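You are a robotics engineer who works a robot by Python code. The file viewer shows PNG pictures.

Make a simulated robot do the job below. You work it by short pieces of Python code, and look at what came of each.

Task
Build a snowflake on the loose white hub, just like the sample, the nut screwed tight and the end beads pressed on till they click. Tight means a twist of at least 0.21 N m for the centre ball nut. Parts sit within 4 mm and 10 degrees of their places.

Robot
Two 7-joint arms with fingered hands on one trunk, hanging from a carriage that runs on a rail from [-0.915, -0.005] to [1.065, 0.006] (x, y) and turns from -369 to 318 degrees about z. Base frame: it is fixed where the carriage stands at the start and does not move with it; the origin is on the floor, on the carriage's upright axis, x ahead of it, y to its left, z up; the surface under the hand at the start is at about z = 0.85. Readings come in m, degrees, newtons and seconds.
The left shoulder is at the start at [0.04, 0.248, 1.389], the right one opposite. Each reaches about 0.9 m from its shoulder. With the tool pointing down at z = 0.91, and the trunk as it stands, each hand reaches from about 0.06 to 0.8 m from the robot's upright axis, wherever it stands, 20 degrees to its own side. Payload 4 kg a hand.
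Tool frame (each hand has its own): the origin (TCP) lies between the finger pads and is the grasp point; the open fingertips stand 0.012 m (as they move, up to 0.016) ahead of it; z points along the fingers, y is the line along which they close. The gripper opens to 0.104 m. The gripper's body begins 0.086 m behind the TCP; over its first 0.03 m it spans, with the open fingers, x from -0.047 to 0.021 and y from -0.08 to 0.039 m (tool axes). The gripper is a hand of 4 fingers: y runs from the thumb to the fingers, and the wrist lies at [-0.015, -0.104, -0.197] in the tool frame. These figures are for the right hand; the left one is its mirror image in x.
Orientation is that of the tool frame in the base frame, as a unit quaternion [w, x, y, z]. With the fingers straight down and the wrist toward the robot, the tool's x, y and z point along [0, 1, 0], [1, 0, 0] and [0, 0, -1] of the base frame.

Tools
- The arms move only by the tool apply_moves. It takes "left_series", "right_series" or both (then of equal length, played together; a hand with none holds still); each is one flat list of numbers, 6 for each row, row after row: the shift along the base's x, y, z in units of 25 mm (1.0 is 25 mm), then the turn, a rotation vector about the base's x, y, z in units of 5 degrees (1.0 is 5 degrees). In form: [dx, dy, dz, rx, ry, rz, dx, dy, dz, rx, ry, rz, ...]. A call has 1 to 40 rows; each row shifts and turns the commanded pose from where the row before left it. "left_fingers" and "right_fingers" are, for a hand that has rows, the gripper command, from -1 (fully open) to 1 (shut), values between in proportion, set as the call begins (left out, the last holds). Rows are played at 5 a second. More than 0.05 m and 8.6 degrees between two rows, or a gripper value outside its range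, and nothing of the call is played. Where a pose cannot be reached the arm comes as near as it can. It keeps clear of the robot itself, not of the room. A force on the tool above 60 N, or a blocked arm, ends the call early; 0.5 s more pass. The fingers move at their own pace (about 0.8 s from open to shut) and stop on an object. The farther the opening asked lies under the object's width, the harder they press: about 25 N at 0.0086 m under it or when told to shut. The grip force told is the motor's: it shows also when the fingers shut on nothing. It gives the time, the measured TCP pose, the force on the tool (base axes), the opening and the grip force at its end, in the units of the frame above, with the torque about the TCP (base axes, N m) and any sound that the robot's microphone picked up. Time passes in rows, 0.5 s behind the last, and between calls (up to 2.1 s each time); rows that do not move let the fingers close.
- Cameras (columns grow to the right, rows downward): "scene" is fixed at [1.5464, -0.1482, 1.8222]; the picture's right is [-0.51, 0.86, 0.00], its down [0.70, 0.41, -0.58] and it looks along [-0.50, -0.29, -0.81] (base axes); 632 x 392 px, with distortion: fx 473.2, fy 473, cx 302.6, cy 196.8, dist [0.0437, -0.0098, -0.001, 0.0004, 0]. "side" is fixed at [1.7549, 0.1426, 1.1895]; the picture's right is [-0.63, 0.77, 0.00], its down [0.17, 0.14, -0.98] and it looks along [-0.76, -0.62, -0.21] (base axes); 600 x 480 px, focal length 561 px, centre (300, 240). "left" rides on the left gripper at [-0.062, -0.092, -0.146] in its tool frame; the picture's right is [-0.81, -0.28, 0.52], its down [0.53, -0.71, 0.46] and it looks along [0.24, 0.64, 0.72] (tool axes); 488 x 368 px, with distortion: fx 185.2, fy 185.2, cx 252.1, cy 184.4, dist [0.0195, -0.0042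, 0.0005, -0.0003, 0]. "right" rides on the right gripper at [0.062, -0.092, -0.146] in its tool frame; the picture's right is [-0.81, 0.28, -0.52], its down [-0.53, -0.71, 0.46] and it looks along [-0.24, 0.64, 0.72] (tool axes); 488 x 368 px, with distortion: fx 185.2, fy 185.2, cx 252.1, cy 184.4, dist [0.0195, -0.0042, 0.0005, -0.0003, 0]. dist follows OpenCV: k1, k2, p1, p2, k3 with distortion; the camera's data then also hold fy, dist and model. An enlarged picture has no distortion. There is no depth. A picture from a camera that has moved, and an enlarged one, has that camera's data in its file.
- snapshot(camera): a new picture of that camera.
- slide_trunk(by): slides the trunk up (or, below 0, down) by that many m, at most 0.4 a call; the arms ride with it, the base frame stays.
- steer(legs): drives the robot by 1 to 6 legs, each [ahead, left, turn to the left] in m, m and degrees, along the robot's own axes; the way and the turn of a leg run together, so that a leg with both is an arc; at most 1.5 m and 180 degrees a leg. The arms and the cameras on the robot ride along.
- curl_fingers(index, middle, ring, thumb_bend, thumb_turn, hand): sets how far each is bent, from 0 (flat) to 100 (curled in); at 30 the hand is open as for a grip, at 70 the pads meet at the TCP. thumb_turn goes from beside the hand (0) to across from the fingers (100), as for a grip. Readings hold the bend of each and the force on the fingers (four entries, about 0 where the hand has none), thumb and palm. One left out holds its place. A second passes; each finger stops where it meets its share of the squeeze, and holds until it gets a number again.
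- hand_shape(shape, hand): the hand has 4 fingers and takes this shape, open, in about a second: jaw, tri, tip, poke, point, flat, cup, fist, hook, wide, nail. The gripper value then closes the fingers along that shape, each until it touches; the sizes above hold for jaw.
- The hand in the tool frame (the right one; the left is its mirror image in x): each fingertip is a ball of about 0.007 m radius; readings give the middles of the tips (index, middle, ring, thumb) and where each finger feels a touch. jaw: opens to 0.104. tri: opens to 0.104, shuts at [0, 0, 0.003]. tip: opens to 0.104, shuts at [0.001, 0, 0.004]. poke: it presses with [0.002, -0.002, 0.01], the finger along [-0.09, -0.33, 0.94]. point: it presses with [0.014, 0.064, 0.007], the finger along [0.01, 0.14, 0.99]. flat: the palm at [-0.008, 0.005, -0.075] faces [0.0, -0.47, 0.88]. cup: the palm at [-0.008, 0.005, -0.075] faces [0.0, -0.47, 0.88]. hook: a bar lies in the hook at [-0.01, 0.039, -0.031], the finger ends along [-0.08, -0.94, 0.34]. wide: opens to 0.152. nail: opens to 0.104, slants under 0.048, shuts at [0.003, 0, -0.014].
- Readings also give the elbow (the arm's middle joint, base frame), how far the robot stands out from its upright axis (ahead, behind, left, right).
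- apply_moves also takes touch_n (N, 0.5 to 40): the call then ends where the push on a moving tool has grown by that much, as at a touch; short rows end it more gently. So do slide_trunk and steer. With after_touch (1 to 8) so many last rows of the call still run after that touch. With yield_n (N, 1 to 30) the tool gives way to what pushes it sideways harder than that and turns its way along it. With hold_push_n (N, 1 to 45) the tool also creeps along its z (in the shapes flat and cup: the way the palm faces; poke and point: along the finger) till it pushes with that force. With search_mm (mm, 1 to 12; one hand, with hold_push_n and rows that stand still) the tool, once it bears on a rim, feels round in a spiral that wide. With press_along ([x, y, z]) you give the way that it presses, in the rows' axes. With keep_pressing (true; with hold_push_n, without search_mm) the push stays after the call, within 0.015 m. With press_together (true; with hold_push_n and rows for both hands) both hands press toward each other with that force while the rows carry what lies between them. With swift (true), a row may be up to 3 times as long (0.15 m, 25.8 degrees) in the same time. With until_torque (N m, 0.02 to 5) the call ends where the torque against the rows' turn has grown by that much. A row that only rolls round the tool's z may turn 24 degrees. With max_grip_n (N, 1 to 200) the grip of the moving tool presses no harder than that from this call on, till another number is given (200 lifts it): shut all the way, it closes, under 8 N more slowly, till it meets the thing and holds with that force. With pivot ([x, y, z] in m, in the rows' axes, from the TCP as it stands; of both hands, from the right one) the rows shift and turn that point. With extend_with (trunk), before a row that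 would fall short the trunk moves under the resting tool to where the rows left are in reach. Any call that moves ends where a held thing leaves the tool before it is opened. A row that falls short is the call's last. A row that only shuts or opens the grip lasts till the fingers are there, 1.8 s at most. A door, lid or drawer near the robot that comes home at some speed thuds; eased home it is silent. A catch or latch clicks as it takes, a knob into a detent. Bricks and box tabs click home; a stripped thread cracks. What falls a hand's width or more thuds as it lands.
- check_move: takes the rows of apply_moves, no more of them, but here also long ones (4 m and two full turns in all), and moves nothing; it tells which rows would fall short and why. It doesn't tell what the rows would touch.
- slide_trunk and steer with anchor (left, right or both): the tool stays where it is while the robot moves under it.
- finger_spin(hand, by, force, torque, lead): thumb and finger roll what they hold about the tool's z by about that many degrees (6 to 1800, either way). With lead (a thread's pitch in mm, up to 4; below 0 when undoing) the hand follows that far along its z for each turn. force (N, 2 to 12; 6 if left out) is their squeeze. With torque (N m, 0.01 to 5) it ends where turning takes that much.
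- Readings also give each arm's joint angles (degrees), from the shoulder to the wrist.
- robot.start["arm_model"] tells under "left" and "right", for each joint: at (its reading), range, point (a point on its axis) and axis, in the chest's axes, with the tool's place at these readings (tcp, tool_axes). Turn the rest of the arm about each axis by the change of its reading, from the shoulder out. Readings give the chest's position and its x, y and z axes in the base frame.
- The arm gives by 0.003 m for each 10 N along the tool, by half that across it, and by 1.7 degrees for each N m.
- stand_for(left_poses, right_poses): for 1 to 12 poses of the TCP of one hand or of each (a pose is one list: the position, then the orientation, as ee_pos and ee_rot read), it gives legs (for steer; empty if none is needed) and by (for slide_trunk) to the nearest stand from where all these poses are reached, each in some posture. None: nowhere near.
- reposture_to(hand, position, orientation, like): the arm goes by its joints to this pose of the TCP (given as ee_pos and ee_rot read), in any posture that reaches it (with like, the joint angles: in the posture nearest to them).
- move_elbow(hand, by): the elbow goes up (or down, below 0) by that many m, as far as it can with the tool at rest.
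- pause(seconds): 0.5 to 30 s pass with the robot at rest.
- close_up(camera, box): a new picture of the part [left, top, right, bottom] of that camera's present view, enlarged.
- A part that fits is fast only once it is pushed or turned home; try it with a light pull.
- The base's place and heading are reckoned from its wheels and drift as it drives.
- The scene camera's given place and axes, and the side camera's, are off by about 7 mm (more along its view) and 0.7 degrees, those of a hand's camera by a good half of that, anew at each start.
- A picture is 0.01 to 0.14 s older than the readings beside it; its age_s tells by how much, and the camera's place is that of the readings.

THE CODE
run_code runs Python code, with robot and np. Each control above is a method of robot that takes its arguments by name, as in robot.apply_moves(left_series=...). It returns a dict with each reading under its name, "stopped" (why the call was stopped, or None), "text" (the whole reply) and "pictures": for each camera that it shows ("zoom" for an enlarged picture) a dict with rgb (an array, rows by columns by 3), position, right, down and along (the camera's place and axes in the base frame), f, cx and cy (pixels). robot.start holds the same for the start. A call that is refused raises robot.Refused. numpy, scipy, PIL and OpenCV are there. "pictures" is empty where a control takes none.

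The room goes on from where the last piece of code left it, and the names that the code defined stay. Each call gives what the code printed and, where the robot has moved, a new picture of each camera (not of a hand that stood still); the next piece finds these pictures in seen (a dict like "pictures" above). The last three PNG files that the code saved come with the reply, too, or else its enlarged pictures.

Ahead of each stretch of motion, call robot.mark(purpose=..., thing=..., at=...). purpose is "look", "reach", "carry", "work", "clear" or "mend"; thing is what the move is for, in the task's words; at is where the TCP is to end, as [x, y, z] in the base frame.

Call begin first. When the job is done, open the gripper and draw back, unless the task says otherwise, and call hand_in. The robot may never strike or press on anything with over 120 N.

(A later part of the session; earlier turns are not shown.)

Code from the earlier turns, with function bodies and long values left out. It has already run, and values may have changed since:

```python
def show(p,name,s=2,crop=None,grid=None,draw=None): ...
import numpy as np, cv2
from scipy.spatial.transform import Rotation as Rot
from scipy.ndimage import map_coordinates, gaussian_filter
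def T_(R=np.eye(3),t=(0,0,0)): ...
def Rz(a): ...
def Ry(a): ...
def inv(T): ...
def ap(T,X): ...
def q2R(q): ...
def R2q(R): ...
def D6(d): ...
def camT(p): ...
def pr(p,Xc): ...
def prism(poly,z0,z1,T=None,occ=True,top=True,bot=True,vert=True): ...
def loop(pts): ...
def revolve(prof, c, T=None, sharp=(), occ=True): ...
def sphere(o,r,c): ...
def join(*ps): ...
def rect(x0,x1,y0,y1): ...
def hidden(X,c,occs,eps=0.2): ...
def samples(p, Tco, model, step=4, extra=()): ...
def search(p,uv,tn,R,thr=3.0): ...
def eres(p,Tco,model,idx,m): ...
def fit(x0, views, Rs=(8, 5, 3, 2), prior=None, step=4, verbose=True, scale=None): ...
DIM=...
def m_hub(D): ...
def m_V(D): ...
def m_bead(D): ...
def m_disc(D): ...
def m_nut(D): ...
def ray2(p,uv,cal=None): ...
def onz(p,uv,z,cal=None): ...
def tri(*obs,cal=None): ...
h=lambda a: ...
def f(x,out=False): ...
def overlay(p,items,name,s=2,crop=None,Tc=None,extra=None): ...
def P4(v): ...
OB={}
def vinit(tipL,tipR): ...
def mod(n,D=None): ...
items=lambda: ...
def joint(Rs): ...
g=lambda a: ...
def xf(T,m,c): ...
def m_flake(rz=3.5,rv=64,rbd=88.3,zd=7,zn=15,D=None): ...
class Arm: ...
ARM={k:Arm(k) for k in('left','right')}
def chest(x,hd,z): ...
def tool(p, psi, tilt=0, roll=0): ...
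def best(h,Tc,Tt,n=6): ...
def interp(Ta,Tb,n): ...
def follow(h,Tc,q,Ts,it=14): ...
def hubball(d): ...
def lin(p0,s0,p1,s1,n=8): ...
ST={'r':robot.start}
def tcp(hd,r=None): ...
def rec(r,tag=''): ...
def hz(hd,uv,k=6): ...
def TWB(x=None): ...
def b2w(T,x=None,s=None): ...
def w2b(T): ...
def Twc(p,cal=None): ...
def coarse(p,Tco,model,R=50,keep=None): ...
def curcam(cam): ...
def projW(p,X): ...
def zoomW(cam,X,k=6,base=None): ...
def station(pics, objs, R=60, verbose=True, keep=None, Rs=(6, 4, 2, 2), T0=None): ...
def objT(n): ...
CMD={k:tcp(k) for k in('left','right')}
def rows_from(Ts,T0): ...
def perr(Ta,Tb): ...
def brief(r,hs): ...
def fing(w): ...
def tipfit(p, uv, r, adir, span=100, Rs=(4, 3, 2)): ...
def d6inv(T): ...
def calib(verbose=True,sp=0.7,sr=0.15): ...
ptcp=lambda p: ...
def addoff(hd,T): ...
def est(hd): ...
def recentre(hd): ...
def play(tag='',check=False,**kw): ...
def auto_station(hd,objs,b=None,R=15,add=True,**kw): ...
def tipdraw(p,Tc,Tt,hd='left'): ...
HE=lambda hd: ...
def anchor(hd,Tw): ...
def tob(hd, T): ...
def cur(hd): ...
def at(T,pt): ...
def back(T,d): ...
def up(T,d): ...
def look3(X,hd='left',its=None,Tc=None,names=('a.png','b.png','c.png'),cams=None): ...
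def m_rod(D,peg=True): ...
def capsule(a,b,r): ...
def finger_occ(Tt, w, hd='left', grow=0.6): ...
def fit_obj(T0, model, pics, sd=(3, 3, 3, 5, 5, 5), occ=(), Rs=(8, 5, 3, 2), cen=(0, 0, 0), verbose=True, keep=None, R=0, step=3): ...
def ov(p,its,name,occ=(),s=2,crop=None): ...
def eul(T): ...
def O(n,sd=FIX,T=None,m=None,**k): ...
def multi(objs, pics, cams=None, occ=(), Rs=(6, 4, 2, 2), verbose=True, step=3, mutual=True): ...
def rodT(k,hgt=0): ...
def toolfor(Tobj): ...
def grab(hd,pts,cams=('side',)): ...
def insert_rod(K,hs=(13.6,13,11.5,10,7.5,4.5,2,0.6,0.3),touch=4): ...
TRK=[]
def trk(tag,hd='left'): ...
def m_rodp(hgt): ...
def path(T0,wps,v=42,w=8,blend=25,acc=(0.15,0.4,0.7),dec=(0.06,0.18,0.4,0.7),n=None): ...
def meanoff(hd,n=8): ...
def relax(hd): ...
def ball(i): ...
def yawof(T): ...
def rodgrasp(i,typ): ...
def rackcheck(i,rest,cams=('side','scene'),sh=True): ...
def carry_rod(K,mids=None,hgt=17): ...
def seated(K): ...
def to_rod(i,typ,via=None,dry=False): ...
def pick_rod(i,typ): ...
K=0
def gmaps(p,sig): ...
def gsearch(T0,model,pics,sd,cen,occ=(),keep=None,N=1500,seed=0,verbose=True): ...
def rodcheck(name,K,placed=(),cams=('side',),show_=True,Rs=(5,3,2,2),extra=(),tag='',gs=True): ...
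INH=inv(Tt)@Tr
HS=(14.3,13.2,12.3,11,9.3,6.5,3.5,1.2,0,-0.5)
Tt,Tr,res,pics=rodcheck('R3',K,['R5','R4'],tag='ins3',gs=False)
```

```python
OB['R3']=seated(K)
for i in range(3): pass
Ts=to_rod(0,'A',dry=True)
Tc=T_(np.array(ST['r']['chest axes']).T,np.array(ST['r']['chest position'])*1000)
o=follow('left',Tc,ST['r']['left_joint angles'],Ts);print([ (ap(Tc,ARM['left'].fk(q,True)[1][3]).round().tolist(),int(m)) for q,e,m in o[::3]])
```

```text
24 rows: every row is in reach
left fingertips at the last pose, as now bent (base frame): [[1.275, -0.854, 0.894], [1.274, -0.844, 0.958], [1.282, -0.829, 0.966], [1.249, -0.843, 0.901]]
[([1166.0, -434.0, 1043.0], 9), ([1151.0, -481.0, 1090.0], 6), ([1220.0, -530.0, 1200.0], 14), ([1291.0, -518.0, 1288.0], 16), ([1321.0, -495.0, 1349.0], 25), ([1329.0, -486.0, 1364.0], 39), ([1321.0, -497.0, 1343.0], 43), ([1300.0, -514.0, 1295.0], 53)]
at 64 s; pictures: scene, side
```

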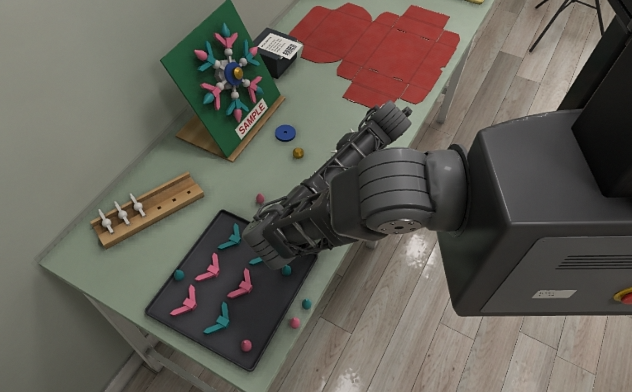

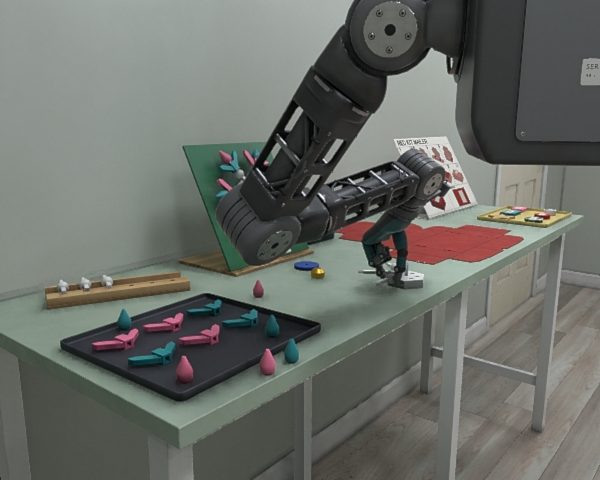

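```python
r=to_rod(0,'A')
def rackcheck(i,rest,cams=('side','scene'),sh=True):
    Tt=cur('left');pts=[ap(objT('R%d'%j),(42,0,0)) for j in [i]+rest[:2]]
    pics=grab('left',pts,cams);occ=finger_occ(Tt,24.5)
    objs=[O('R%d'%j,(1.5,1.5,.05,.02,.02,1)) for j in [i]+rest]
    r0=multi(objs,[p for p in pics if p['cam']!='left'],None,occ,(12,7,3,2),verbose=False)
    for j in [i]+rest: print('R%d moved'%j,perr(r0['R%d'%j],objT('R%d'%j)).round(2))
    objs=[O('R%d'%j,(.5,.5,.05,.02,.02,1),r0['R%d'%j]) for j in [i]+rest]
    res=multi(objs,pics,{'left':(Tt@HE('left'),(1.5,1.5,1.5,.2,.2,.2))},occ,(14,9,4,2,2))
    for j in [i]+rest: OB['R%d'%j]=res['R%d'%j]
    Tt=res['left']@inv(HE('left'));anchor('left',Tt);trk('pre%d'%i)
    if sh:
        for c,n in zip(('left',)+tuple(cams),('a.png','b.png','c.png')): ov([p for p in pics if p['cam']==c][0],[(objT('R%d'%j),mod('R')) for j in [i]+rest],n,occ,1.3)
    return res,pics
res,pics=rackcheck(0,[1,2])
```

```text
24 rows: every row is in reach
left fingertips at the last pose, as now bent (base frame): [[1.274, -0.854, 0.894], [1.273, -0.844, 0.958], [1.281, -0.829, 0.965], [1.248, -0.843, 0.901]]
left W [1263.2 -849.9  899.1] meas-cmd [-0.73  1.15 -1.44 -0.1   0.21 -0.03] F [-0.2, 0.4, 0.3] M [0.02, 0.0, -0.03] w 0.0246 g 0.0 ff [0.0, 0.1, 0.1, 0.1, 0.0, 0.0] elb [1.3084, -0.4727, 1.1572] q [-17.4, 62.4, 29.2, 61.4, 37.6, -84.4, 88.6]
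t 69.7 chest [1.0497, 0.0051, 1.2951] stopped None ["left joints allow a turn about the tool's z of: [120.0, -30.0]"]
R0 moved [-0.05 -0.07 -0.01  0.   -0.   -0.06]
R1 moved [ 0.11  0.27 -0.   -0.    0.    0.23]
R2 moved [ 0.04 -0.07 -0.   -0.    0.   -0.11]
le:R0 214/0.63 le:R1 83/0.29 le:R0 9/0.20 le:R1 386/0.54 le:R2 0/0.00 le:R1 0/0.00 le:R2 208/1.14 si:R0 97/0.36 si:R1 91/0.50 si:R2 81/0.84 sc:R0 131/0.27 sc:R1 52/0.67 sc:R2 38/1.00
   R0 d [-0.03 -0.06 -0.01  0.    0.   -0.08] sd [0.16 0.06 0.05 0.02 0.02 0.11]
   R1 d [-0.13  0.19  0.01 -0.   -0.    0.13] sd [0.17 0.06 0.05 0.02 0.02 0.11]
   R2 d [ 0.26  0.03 -0.    0.    0.   -0.91] sd [0.19 0.09 0.05 0.02 0.02 0.14]
   left d [ 0.6   2.28  0.79 -0.12  0.04 -0.2 ] sd [0.51 0.52 0.31 0.16 0.15 0.11]
true-cmd pre0 [-2.14  1.49 -2.57 -0.12  0.07  0.14]
at 70 s; pictures: scene, left, side, a.png, b.png, c.png
```

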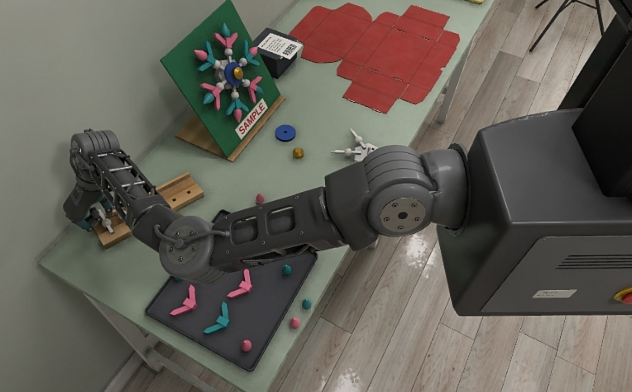

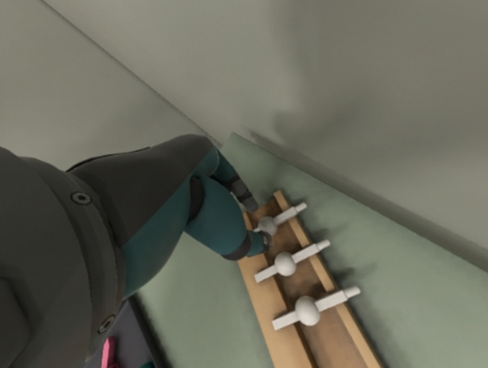

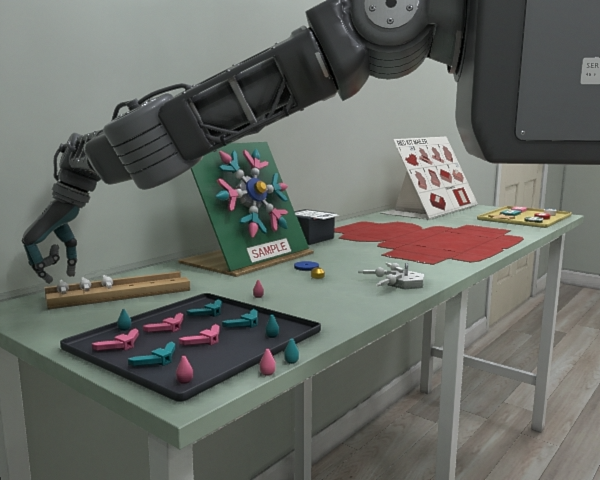

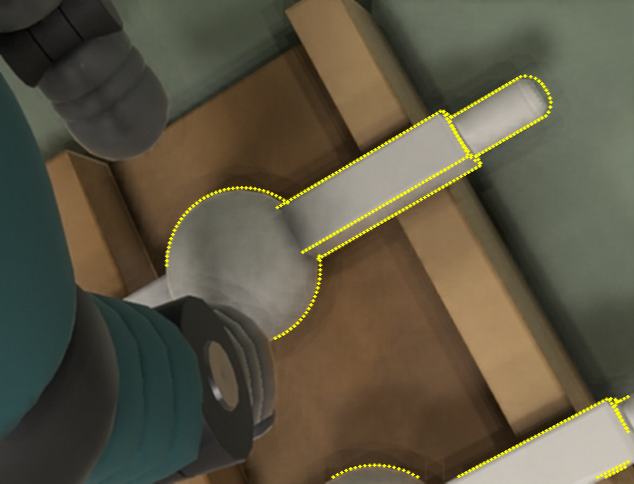

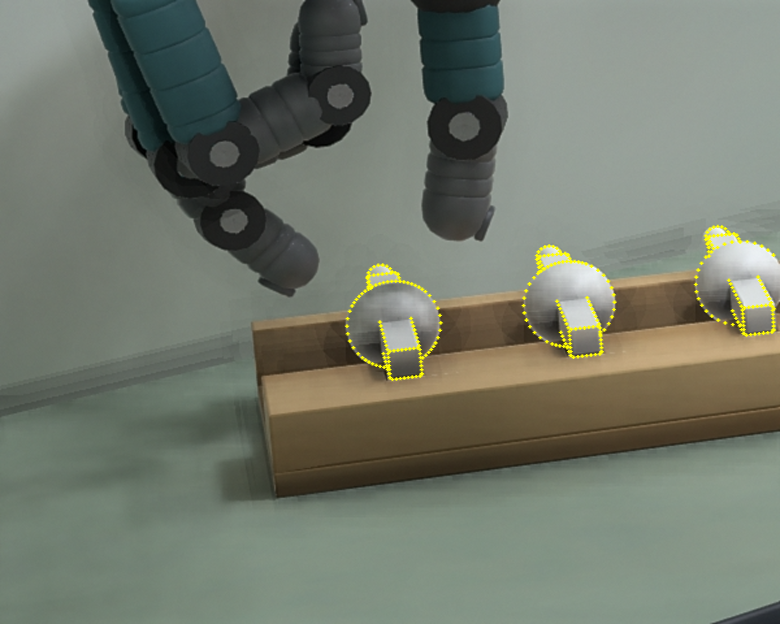

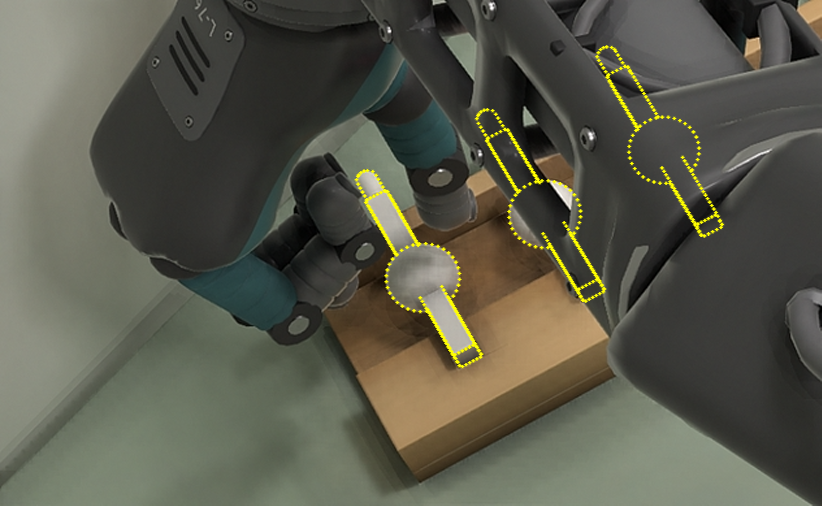

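```python
ks=['rw','rb','rR','rs','rl','rt'];Tc0=res['left'];occ=finger_occ(cur('left'),24.5);vs=[]
DD=lambda x:{**DIM,**dict(zip(ks,x[6:12]))}
Tj=lambda x,j:objT('R%d'%j)@T_(Rz(x[14+3*j]),(x[12+3*j],x[13+3*j],0))
for p in pics:
    for j in range(3):
        if p['cam']=='scene' and j>0: continue
        vs.append(dict(p=p,T=(lambda x,j=j:inv(Tc0@D6(x[:6]))@Tj(x,j)) if p['cam']=='left' else (lambda x,j=j,p=p:inv(Twc(p))@Tj(x,j)),m=lambda x:m_rod(DD(x),False),keep=lambda uv,X:X[:,2]>-3.2,extra=lambda x,j=j:[ap(inv(Tj(x,j)),o) for o in occ]))
x0=np.r_[np.zeros(6),[DIM[k] for k in ks],np.zeros(9)];x,sd=fit(x0,vs,(4,3,2,2),lambda x:(x-x0)/np.r_[2,2,2,.2,.2,.2,[1]*6,[.5,.5,1]*3],3)
print(x[:6],dict(zip(ks,x[6:12].round(2))),x[12:].round(2),sd.round(2))
Tt2=Tc0@D6(x[:6])@inv(HE('left'));print(perr(Tt2,b2w(CMD['left'])))
ps=[p for p in pics if p['cam']=='side'][0];pc=[p for p in pics if p['cam']=='scene'][0]
tt=[tipfit(ps,np.array((453,210))/1.3,24.5,140,70),tipfit(pc,np.array((441,208))/1.3,18.5,120,70)];print(tt)
X,e=tri((ps,tt[0][0][:2]+.5),(pc,tt[1][0][:2]+.5));print('thumb in tool',ap(inv(Tt2),X),ap(inv(cur('left')),X),e.round(2),ST['r']['left_fingertips'])
ov(pics[0],[(Tj(x,0),m_rod(DD(x),False))],'a.png',occ,2.5);show(pics[0],'b.png',5,(300,30,450,150));
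```

```text
fit n,med: [(235, 0.25), (84, 0.18), (0, 0), (9, 0.33), (391, 0.23), (0, 0), (0, 0), (0, 0), (351, 0.86), (97, 0.4), (93, 0.32), (77, 0.71), (131, 0.19)]
[-0.1826 -0.8584 -1.3394 -0.0901  0.0494  0.0335] {'rw': np.float64(7.02), 'rb': np.float64(30.71), 'rR': np.float64(10.4), 'rs': np.float64(65.78), 'rl': np.float64(77.13), 'rt': np.float64(3.0)} [ 0.02 -0.01  0.12  0.18 -0.1  -0.05 -0.17 -0.19  0.3 ] [0.5  0.56 0.37 0.16 0.13 0.11 0.03 0.29 0.03 0.29 0.29 0.03 0.22 0.08 0.1  0.22 0.08 0.1  0.24 0.12 0.12]
[-2.5646  1.0174 -1.1985 -0.0688  0.1586  0.1424]
[(array([350.0801, 158.3578,  26.4239]), np.float64(0.15990178599999538)), (array([341.7373, 155.4395,  21.9149]), np.float64(0.20721855624710628))]
thumb in tool [  0.2475 -19.1818   2.4371] [ -0.3578 -19.6661   1.1002] [-0.04 -0.05  0.24  0.1   0.16 -0.16] [[-0.0008, 0.0185, 0.0037], [0.0079, -0.004, -0.0477], [0.0255, -0.0075, -0.0563], [0.0001, -0.0199, 0.0034]]
at 70 s; pictures: a.png, b.png
```

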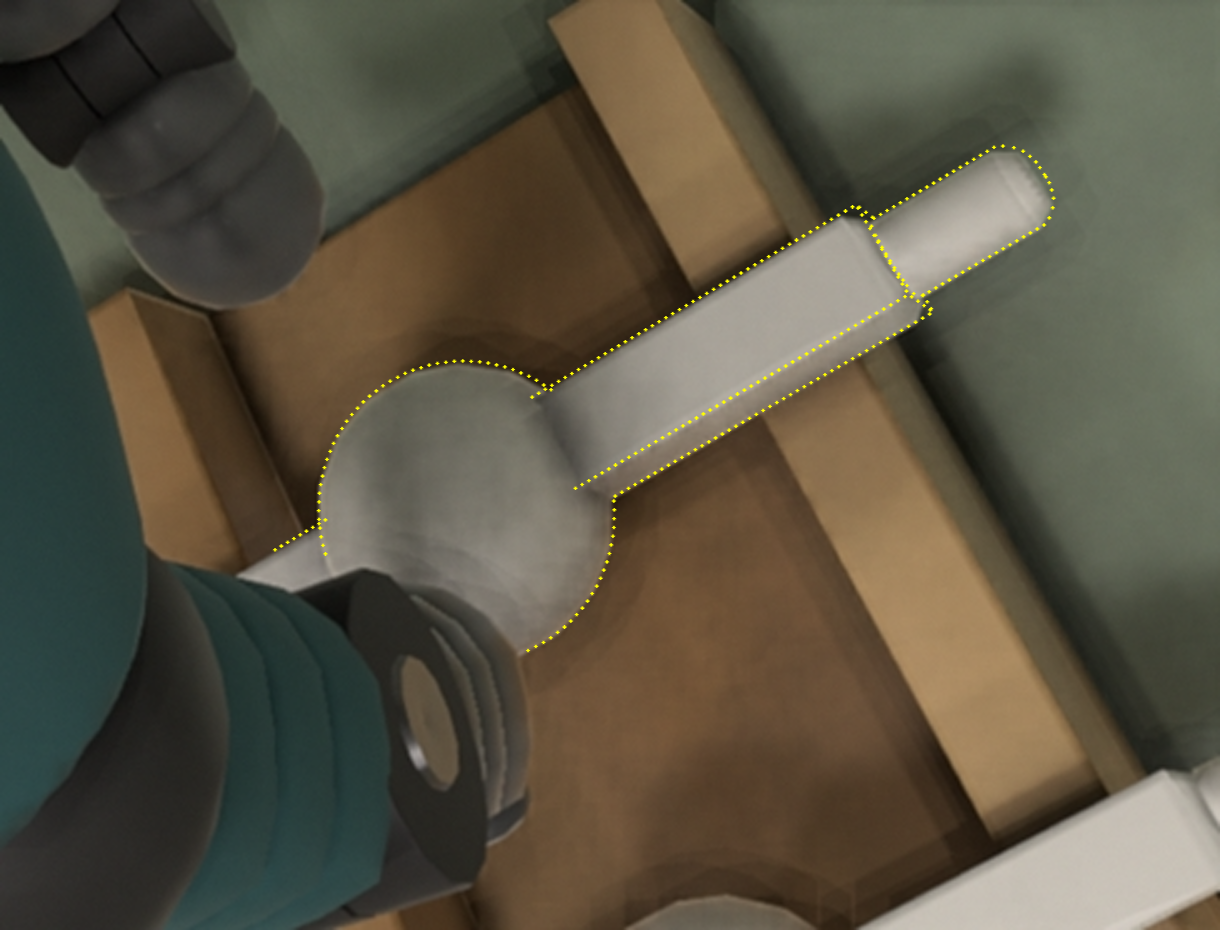

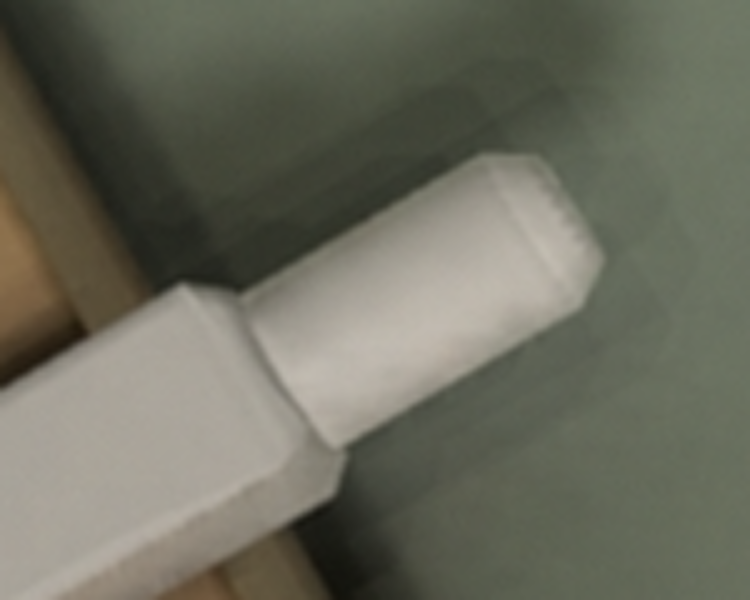

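```python
DIM.update(rw=6.97,rb=30.8,rR=10.4,rs=64.5,rl=77.15,rt=3.0)
def frustum(a,b): return np.vstack([a,b]),np.vstack([b,np.roll(b,-1,0)]),np.ones(8,bool),[np.vstack([a,b])]
def m_rod(D,peg=True):
    def f(c):
        w=D['rw']/2;sq=lambda x,q:np.c_[np.full(4,x),rect(-q,q,-q,q)]
        ps=[prism(rect(-w,D['rs'],-w,w),-w,w),sphere((D['rb'],0,0),D['rR'],c),frustum(sq(D['rs'],w),sq(D['rs']+1.45,w-0.9)),
            revolve([(D['rs']+1.4,D['rt']),(D['rl']-1.45,D['rt']),(D['rl'],D['rt']-1.0)],c,T_(Ry(90)))]
        if peg:
            q=D['rpw']/2;z1=-w-D['rp'];k=D['rc'];ps.append(prism(rect(-q,q,-q,q),z1+k,-w,top=False))
            ps.append(frustum(np.c_[rect(-q,q,-q,q),np.full(4,z1+k)],np.c_[rect(-q+k,q-k,-q+k,q-k),np.full(4,z1)]))
        return join(*ps)
    return f
for j in range(3): OB['R%d'%j]=Tj(x,j)
anchor('left',Tt2);TRK.pop();trk('pre0')
PB=np.array([0.1,0.8,2.8])
INH=pick_rod(0,'A');K=3
r=carry_rod(K,hgt=18)
```

```text
true-cmd pre0 [-2.56  1.02 -1.2  -0.07  0.16  0.14]
left W [1260.2 -848.6  876.2] meas-cmd [-0.62  1.45 -1.32 -0.09  0.41  0.19] F [-0.6, 0.3, -0.3] M [0.04, -0.03, -0.03] w 0.0246 g 0.1 ff [0.0, 0.1, 0.0, 0.0, 0.0, 0.0] elb [1.3023, -0.4719, 1.1453] q [-14.1, 61.3, 25.2, 58.9, 36.6, -81.9, 89.1]
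t 71.2 chest [1.0497, 0.0052, 1.2951] stopped None ["left joints allow a turn about the tool's z of: [110.0, -30.0]"]
left W [1260.2 -848.5  876.1] meas-cmd [-0.62  1.55 -1.42 -0.09  0.41  0.19] F [-0.7, 0.5, 0.6] M [0.01, -0.03, 0.01] w 0.0132 g 15.1 ff [15.1, 0.1, 0.0, 0.1, 15.5, 0.1] elb [1.3023, -0.4719, 1.1453] q [-14.1, 61.3, 25.2, 58.9, 36.6, -82.0, 89.1]
t 72.3 chest [1.0497, 0.0051, 1.2951] stopped None ["left joints allow a turn about the tool's z of: [110.0, -30.0]"]
28 rows: every row is in reach
left fingertips at the last pose, as now bent (base frame): [[0.692, -0.411, 0.885], [0.702, -0.406, 0.943], [0.719, -0.406, 0.952], [0.696, -0.384, 0.892]]
left W [ 694.4 -405.   892. ] meas-cmd [-0.46 -0.45 -1.26 -0.13  0.34 -0.04] F [-0.1, 0.9, 0.7] M [0.03, 0.01, -0.03] w 0.0127 g 15.1 ff [14.3, 0.1, 0.0, 0.0, 14.3, 0.0] elb [1.0545, -0.4342, 1.0562] q [34.2, 27.7, -50.1, 100.5, 18.3, -105.9, 97.7]
t 78.2 chest [1.0506, 0.0066, 1.2932] stopped None ["left joints allow a turn about the tool's z of: [260.0, -70.0]"]
at 78 s; pictures: scene, left, side
```

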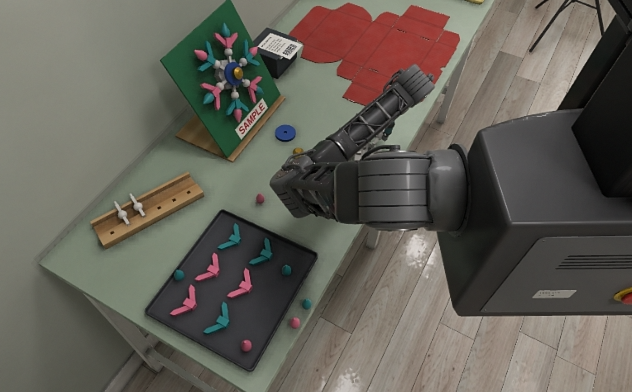

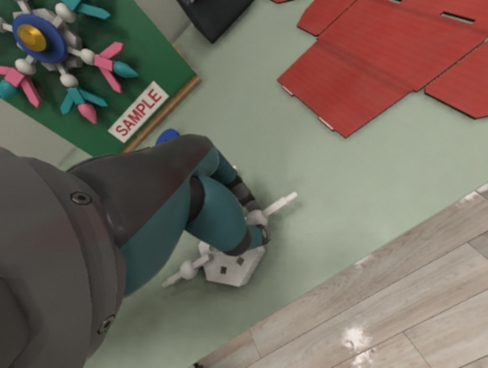

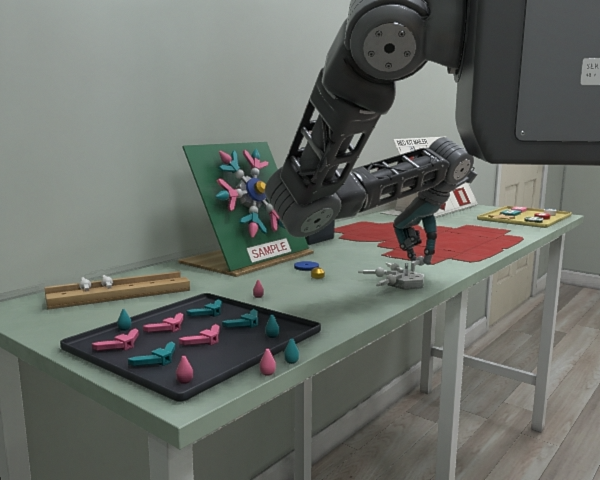

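```python
def rodcheck(name,K,placed=(),cams=('side',),show_=True,Rs=(5,3,2,2),tag='',gs=True):
    Tt=cur('left');Tr=Tt@INH;Hc=objT('hub')[:3,3];hgt=(inv(rodT(K))@Tr)[2,3];m=m_rod(DIM) if hgt>11 else m_rodp(hgt)
    pics=grab('left',[ap(Tr,(46,0,0)),ap(Tt,(55,-22,25))],())+[zoomW(c,ap(Tr,(5,0,-3))) for c in cams];occ=finger_occ(Tt,20)
    objs=[O('hub',(.7,.7,.05,.02,.02,.7)),O(name,(2,2,2,2,2,2),Tr,m,ghost=True)]+[O(n,(.7,.7,.3,1,1,3),m=m_rod(DIM,False)) for n in placed]
    res=multi(objs,pics,{'left':(Tt@HE('left'),(1.5,1.5,1.5,.2,.2,.2))},occ,(12,7,3),verbose=False)
    Tt=res['left']@inv(HE('left'));Tr=Tt@INH;occ=finger_occ(Tt,20)
    hubs=[ap(res['hub'],q) for q in mod('hub')(np.array([100.,200,500]))[3]]
    if gs: Tr=gsearch(Tr,m,pics,(1.2,1.2,1.2,3,3,3),(31,0,0),occ+hubs)
    objs=[O('hub',(.7,.7,.05,.02,.02,.7),res['hub']),O(name,(2,2,2,3,3,3),Tr,m)]+[O(n,(.7,.7,.3,1,1,3),res[n],m_rod(DIM,False)) for n in placed]
    res=multi(objs,pics,{'left':(res['left'],(1,1,1,.1,.1,.1))},occ,Rs)
    print('hub moved',perr(res['hub'],objT('hub')).round(2));OB['hub']=res['hub']
    for n in placed: OB[n]=res[n]
    Tt=res['left']@inv(HE('left'));print('tool err',perr(Tt,cur('left')).round(2));anchor('left',Tt);trk(tag)
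    Tr=res[name];E=inv(rodT(K))@Tr;print('rod in hole frame',eul(E),'peg end',ap(E,(0,0,-15)).round(2),'inhand',eul(inv(Tt)@Tr))
    if show_:
        its=[(Tr,m),(res['hub'],mod('hub'))]
        ov(pics[0],its,'a.png',occ,1.3);ov(pics[1],its,'b.png',occ,1.3);ov(pics[2],its,'c.png',occ,3,(130,100,470,380))
    return Tt,Tr,res,pics
Tt,Tr,res,pics=rodcheck('R0',K,['R5','R4','R3'],tag='carry0')
```

```text
search [-0.06  0.53  0.74  1.24 -1.08  2.87] score 2.28
le:hub 9/1.11 le:R0 269/0.31 le:R5 0/0.00 le:hub 246/0.28 le:R0 0/0.00 le:R4 0/0.00 le:R3 103/0.17 si:hub 290/0.39 si:R0 128/0.55 si:R5 127/0.25 si:R4 176/0.18 si:R3 185/0.34
   hub d [-0.09  0.04  0.   -0.   -0.   -0.06] sd [0.22 0.14 0.05 0.02 0.02 0.14]
   R0 d [ 0.04 -0.05  0.07  0.5   0.21 -0.29] sd [0.26 0.19 0.18 0.61 0.44 0.23]
   R5 d [ 0.07 -0.02  0.06  0.07  0.1   0.02] sd [0.58 0.29 0.16 0.9  0.22 0.29]
   R4 d [ 0.01 -0.01 -0.01  0.12  0.03 -0.1 ] sd [0.2  0.58 0.17 0.78 0.53 1.75]
   R3 d [-0.08  0.04 -0.   -0.04  0.05 -0.14] sd [0.24 0.17 0.11 0.7  0.21 0.24]
   left d [-0.    0.12  0.21 -0.01  0.03  0.03] sd [0.34 0.41 0.37 0.09 0.09 0.08]
hub moved [ 0.24  0.17 -0.01 -0.01 -0.   -0.19]
tool err [-0.52 -0.49 -1.31  0.2   0.22 -0.01]
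true-cmd carry0 [-1.39 -0.48 -2.23  0.14  0.21 -0.02]
rod in hole frame [ 0.79 -0.09 17.14  2.78 -1.12  1.56] peg end [1.07 0.34 2.15] inhand [  30.81   -0.19    2.43  177.64    1.41 -166.26]
at 78 s; pictures: a.png, b.png, c.png
```

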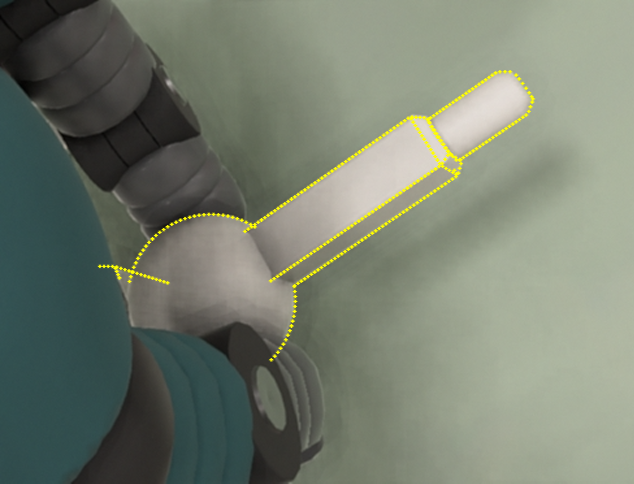

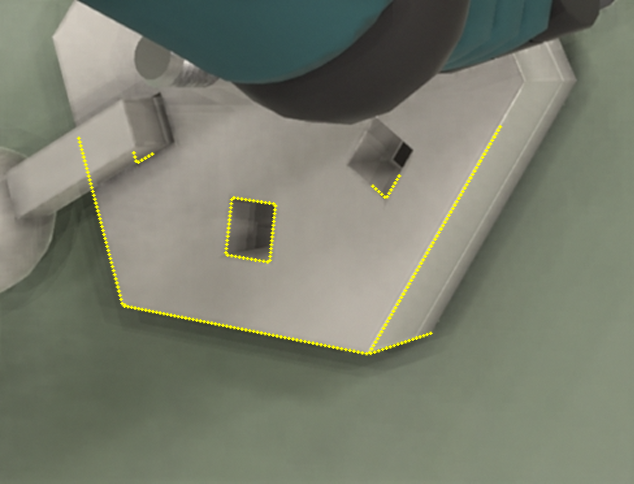

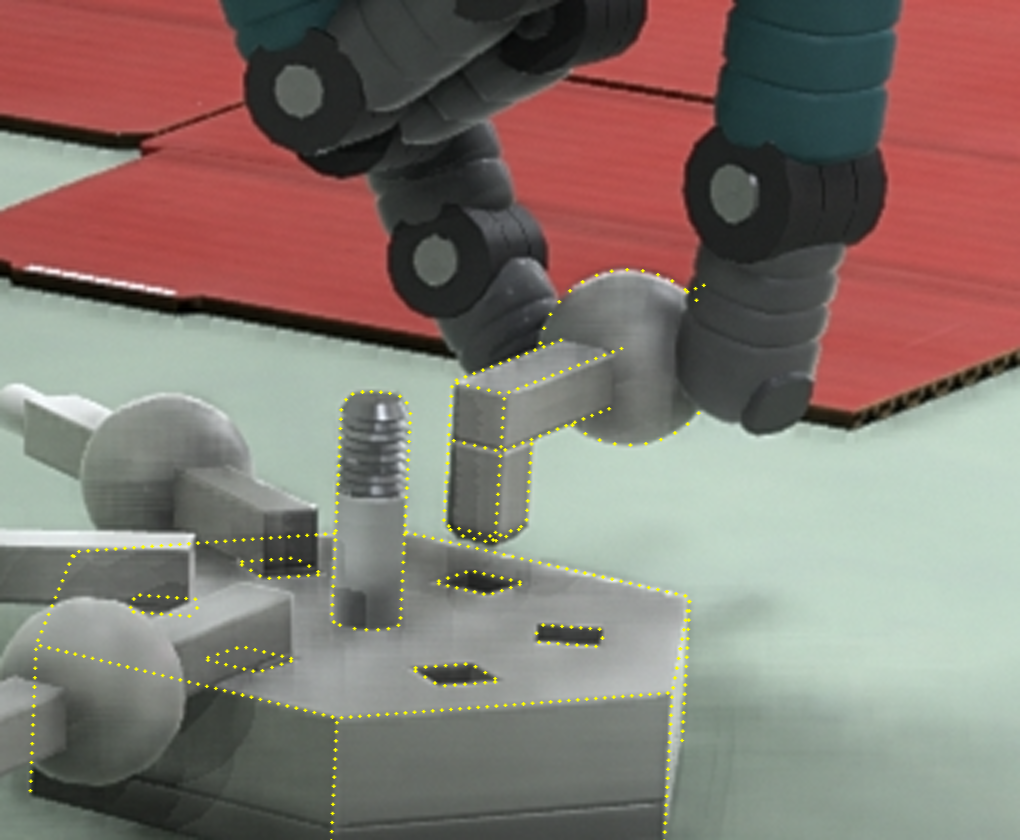

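```python
INH=inv(Tt)@Tr
HS=(15,13.4,12.3,11,9.3,6.5,3.5,1.2,0,-0.5)
r=insert_rod(K,HS)
Tt,Tr,res,pics=rodcheck('R0',K,['R5','R4','R3'],tag='ins0',gs=False)
```

```text
left W [ 695.3 -402.2  875.2] meas-cmd [-0.34  1.1   0.19  0.2   0.17 -0.05] F [0.5, -0.9, 0.4] M [-0.02, 0.0, 0.02] w 0.0127 g 15.0 ff [14.2, 0.0, 0.1, 0.0, 14.4, 0.0] elb [1.0562, -0.4306, 1.0529] q [33.6, 27.6, -50.4, 98.3, 19.5, -103.1, 94.7]
t 80.5 chest [1.0506, 0.0066, 1.2932] stopped None ["left joints allow a turn about the tool's z of: [250.0, -80.0]"]
le:hub 0/0.00 le:R0 287/0.18 le:R5 0/0.00 le:hub 250/0.16 le:R0 0/0.00 le:R4 0/0.00 le:R3 68/0.27 si:hub 258/0.40 si:R0 84/0.45 si:R5 129/0.34 si:R4 179/0.18 si:R3 184/0.32
   hub d [-0.1  -0.03  0.   -0.    0.   -0.02] sd [0.23 0.15 0.05 0.02 0.02 0.14]
   R0 d [-0.36  0.24 -0.49  0.2   0.73 -0.42] sd [0.27 0.21 0.25 0.53 0.53 0.22]
   R5 d [-0.05  0.   -0.04  0.04 -0.08 -0.01] sd [0.58 0.28 0.17 0.92 0.26 0.28]
   R4 d [-0.03 -0.02 -0.01  0.03  0.06 -0.16] sd [0.19 0.58 0.17 0.78 0.52 1.74]
   R3 d [-0.08 -0.03 -0.02 -0.13 -0.01 -0.03] sd [0.27 0.18 0.12 0.74 0.22 0.27]
   left d [ 0.01 -0.02  0.15 -0.01  0.01  0.01] sd [0.32 0.41 0.35 0.09 0.08 0.09]
hub moved [-0.61  0.04  0.01 -0.    0.    0.13]
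tool err [-0.07  0.71  0.78  0.14 -0.01 -0.02]
true-cmd ins0 [-1.46  0.23 -1.45  0.28  0.2  -0.03]
rod in hole frame [-0.83 -0.34  0.3  -0.56  0.73  0.07] peg end [ -1.02  -0.32 -14.7 ] inhand [  31.18    0.19    2.3   177.87    0.6  -166.03]
at 81 s; pictures: scene, left, side, a.png, b.png, c.png
```

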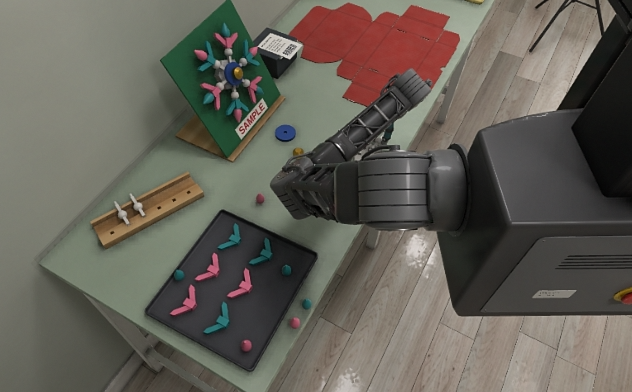

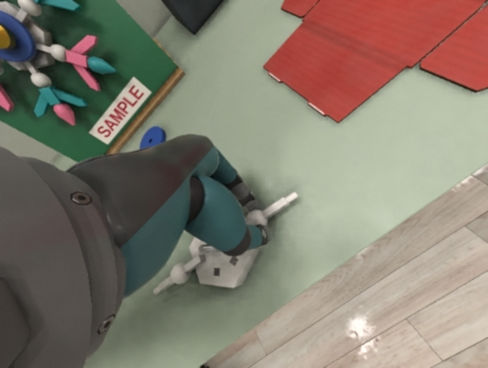

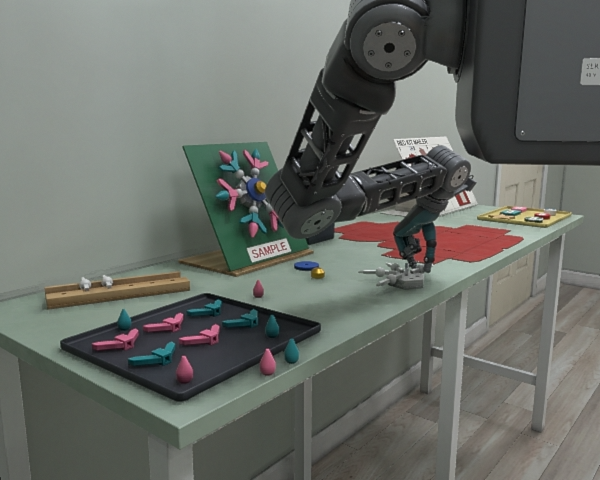

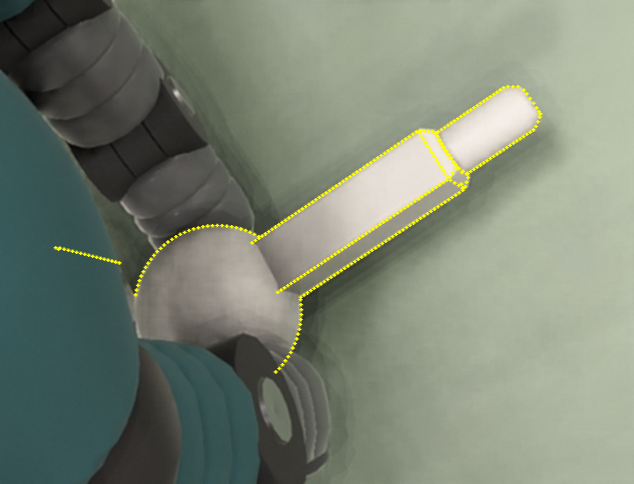

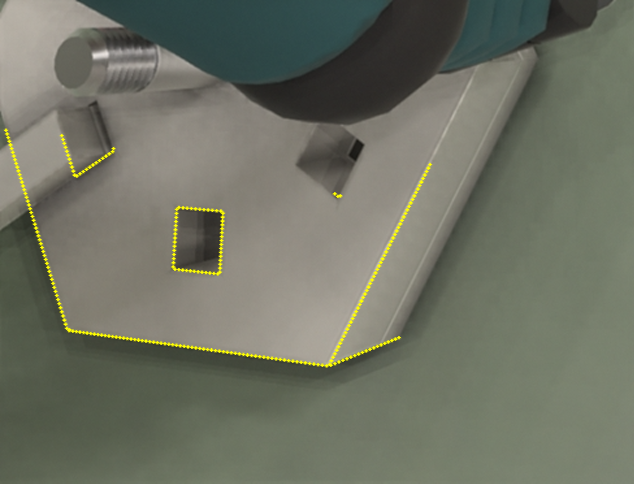

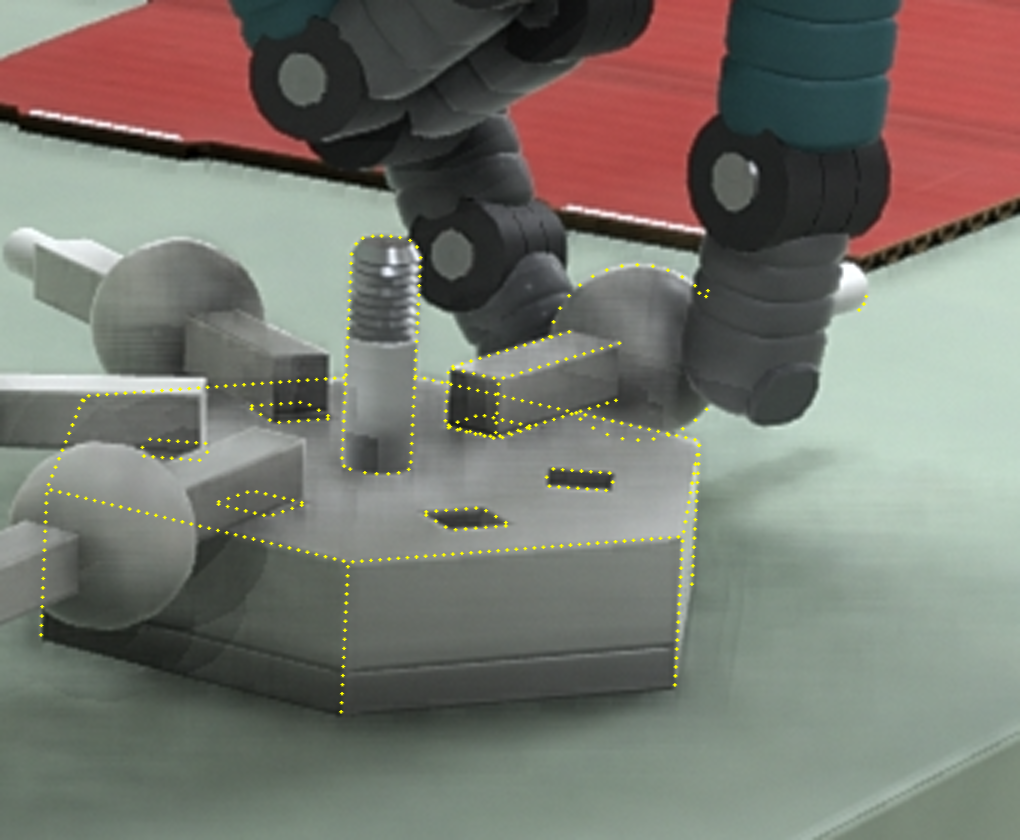

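```python
OB['R0']=seated(K)
r=to_rod(1,'A')
res,pics=rackcheck(1,[2],cams=('side',))
```

```text
25 rows: every row is in reach
left fingertips at the last pose, as now bent (base frame): [[1.236, -0.838, 0.894], [1.236, -0.828, 0.958], [1.244, -0.813, 0.966], [1.211, -0.827, 0.901]]
left W [1228.3 -834.6  900.8] meas-cmd [ 0.65  0.64 -0.29  0.01 -0.14  0.26] F [0.1, -0.3, -0.2] M [-0.02, -0.01, 0.02] w 0.0229 g 0.0 ff [0.1, 0.0, 0.0, 0.0, 0.1, 0.0] elb [1.3197, -0.4769, 1.1752] q [-23.5, 66.5, 25.2, 68.4, 44.9, -84.9, 97.9]
t 86.6 chest [1.0506, 0.0067, 1.2928] stopped None ["left joints allow a turn about the tool's z of: [130.0, -40.0]"]
R1 moved [ 0.24  0.13 -0.   -0.    0.   -0.08]
R2 moved [-0.08 -0.05  0.   -0.    0.    0.51]
le:R1 226/0.26 le:R2 72/0.32 le:R1 9/0.40 le:R2 413/0.35 si:R1 96/0.48 si:R2 88/0.46
   R1 d [ 0.3  -0.13 -0.01  0.   -0.   -0.11] sd [0.28 0.08 0.05 0.02 0.02 0.15]
   R2 d [-0.32  0.11  0.01  0.   -0.   -0.05] sd [0.28 0.08 0.05 0.02 0.02 0.13]
   left d [-0.17  0.71 -0.64 -0.06  0.02 -0.11] sd [0.63 0.57 0.34 0.16 0.17 0.14]
true-cmd pre1 [-2.03  0.98 -0.97  0.    0.09  0.14]
at 87 s; pictures: scene, left, side, a.png, b.png
```

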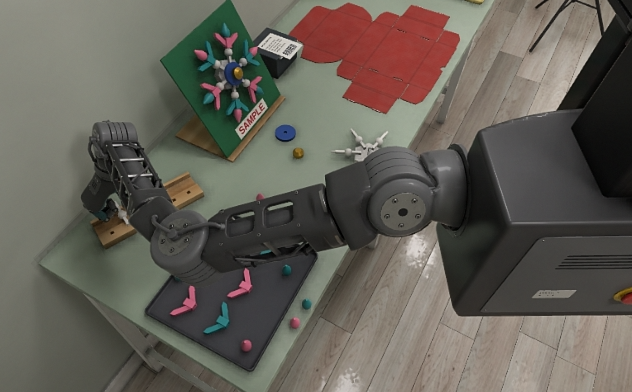

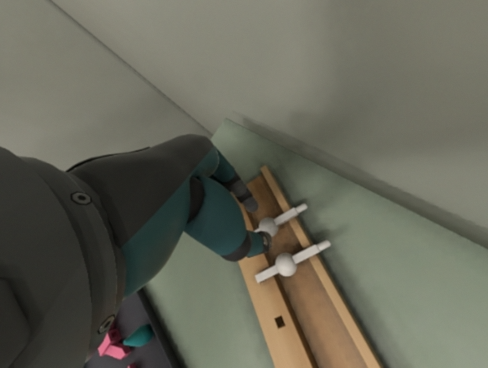

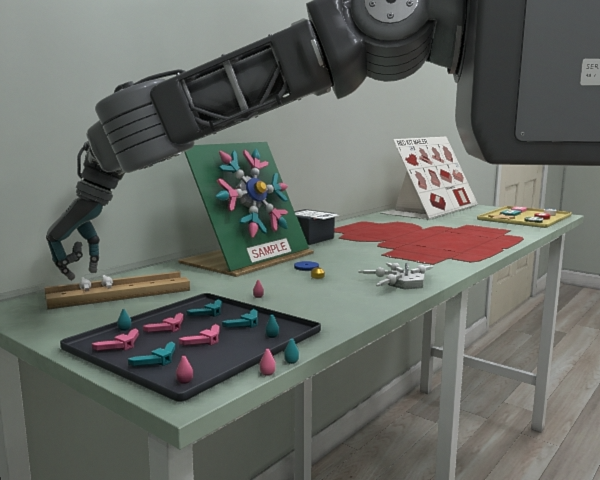

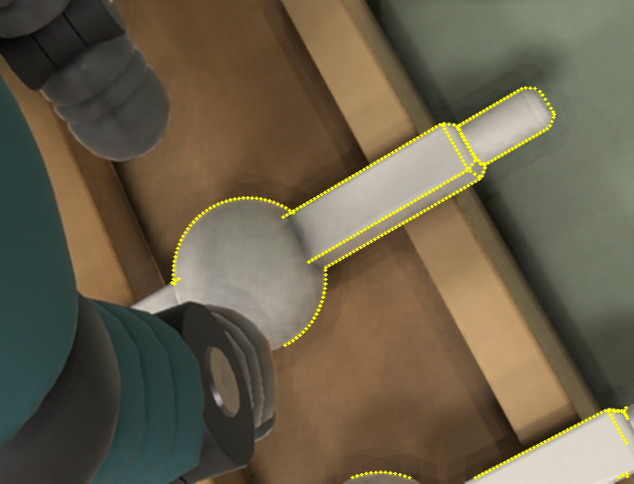

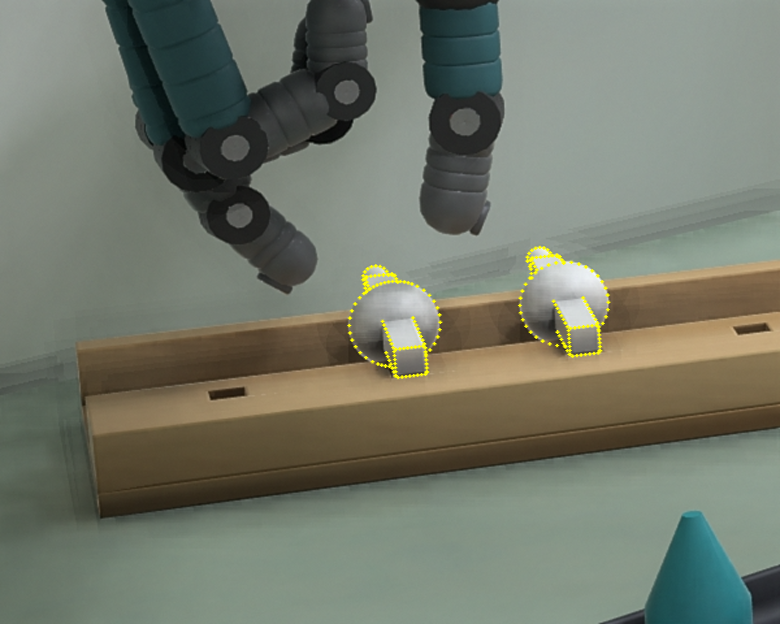

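```python
INH=pick_rod(1,'A');K=2
r=carry_rod(K,hgt=18)
Tt,Tr,res,pics=rodcheck('R1',K,['R5','R4','R3','R0'],tag='carry1')
```

```text
left W [1222.2 -831.4  876. ] meas-cmd [-1.55  2.66 -1.26 -0.2   0.13 -0.08] F [0.2, -0.6, -0.1] M [0.01, 0.0, -0.02] w 0.0229 g 0.1 ff [0.0, 0.0, 0.0, 0.0, 0.1, 0.1] elb [1.3102, -0.4765, 1.1672] q [-19.8, 65.4, 19.9, 66.3, 44.0, -82.2, 98.3]
t 88.1 chest [1.0506, 0.0066, 1.2928] stopped None ["left joints allow a turn about the tool's z of: [130.0, -40.0]"]
left W [1222.5 -831.4  875.9] meas-cmd [-1.25  2.66 -1.36 -0.2   0.13 -0.08] F [0.1, -0.2, -1.2] M [-0.01, 0.01, 0.02] w 0.0134 g 15.0 ff [14.9, 0.1, 0.1, 0.1, 14.7, 0.0] elb [1.3102, -0.4765, 1.1672] q [-19.8, 65.4, 20.0, 66.3, 44.0, -82.2, 98.3]
t 89.2 chest [1.0506, 0.0066, 1.2928] stopped None ["left joints allow a turn about the tool's z of: [130.0, -40.0]"]
27 rows: every row is in reach
left fingertips at the last pose, as now bent (base frame): [[0.714, -0.359, 0.886], [0.722, -0.366, 0.944], [0.73, -0.38, 0.952], [0.739, -0.348, 0.893]]
left W [ 725.1 -359.1  892.5] meas-cmd [-0.94  1.47 -1.01  0.3  -0.11 -0.06] F [0.1, 0.2, 0.2] M [-0.02, 0.0, 0.01] w 0.0131 g 15.3 ff [14.6, 0.0, 0.0, 0.0, 14.9, 0.0] elb [1.1225, -0.4488, 1.0539] q [24.3, 36.5, -45.4, 114.4, 26.1, -84.5, 44.1]
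t 95.4 chest [1.0506, 0.0066, 1.2935] stopped None ["left joints allow a turn about the tool's z of: [210.0, -50.0]"]
search [-0.49  0.1   0.05  1.71 -0.11 -0.38] score 2.37
le:hub 15/0.73 le:R1 281/0.42 le:R0 0/0.00 le:hub 172/0.18 le:R1 0/0.00 le:R5 0/0.00 le:R4 99/0.19 le:R3 242/0.47 si:hub 256/0.26 si:R1 263/0.34 si:R5 129/0.23 si:R4 135/0.25 si:R3 184/0.22 si:R0 60/0.12
   hub d [-0.02 -0.02 -0.   -0.    0.   -0.04] sd [0.19 0.13 0.05 0.02 0.02 0.15]
   R1 d [ 0.12  0.04  0.02  1.17 -0.06 -0.31] sd [0.1  0.28 0.11 0.61 0.17 0.17]
   R5 d [ 0.02 -0.02  0.02 -0.06  0.07 -0.02] sd [0.58 0.28 0.16 0.88 0.21 0.29]
   R4 d [-0.08  0.02  0.01  0.17 -0.05  0.01] sd [0.16 0.26 0.11 0.66 0.29 0.39]
   R3 d [-0.04  0.04 -0.01  0.05  0.01 -0.06] sd [0.2  0.17 0.12 0.61 0.22 0.24]
   R0 d [ 0.   -0.02 -0.01  0.02  0.12 -0.04] sd [0.59 0.39 0.2  0.95 0.41 0.72]
   left d [ 0.21 -0.04 -0.01 -0.01 -0.03  0.03] sd [0.32 0.37 0.31 0.09 0.08 0.08]
hub moved [ 0.03  0.16 -0.01 -0.    0.   -0.17]
tool err [ 0.18  0.27  0.44 -0.03 -0.01  0.04]
true-cmd carry1 [-1.24  0.5  -0.8  -0.01  0.04  0.09]
rod in hole frame [-0.43  0.42 18.47 -0.46 -0.16  2.87] peg end [-0.38  1.17  3.49] inhand [  31.36    1.34    2.69 -179.3     0.04 -165.13]
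at 95 s; pictures: scene, left, side, a.png, b.png, c.png
```

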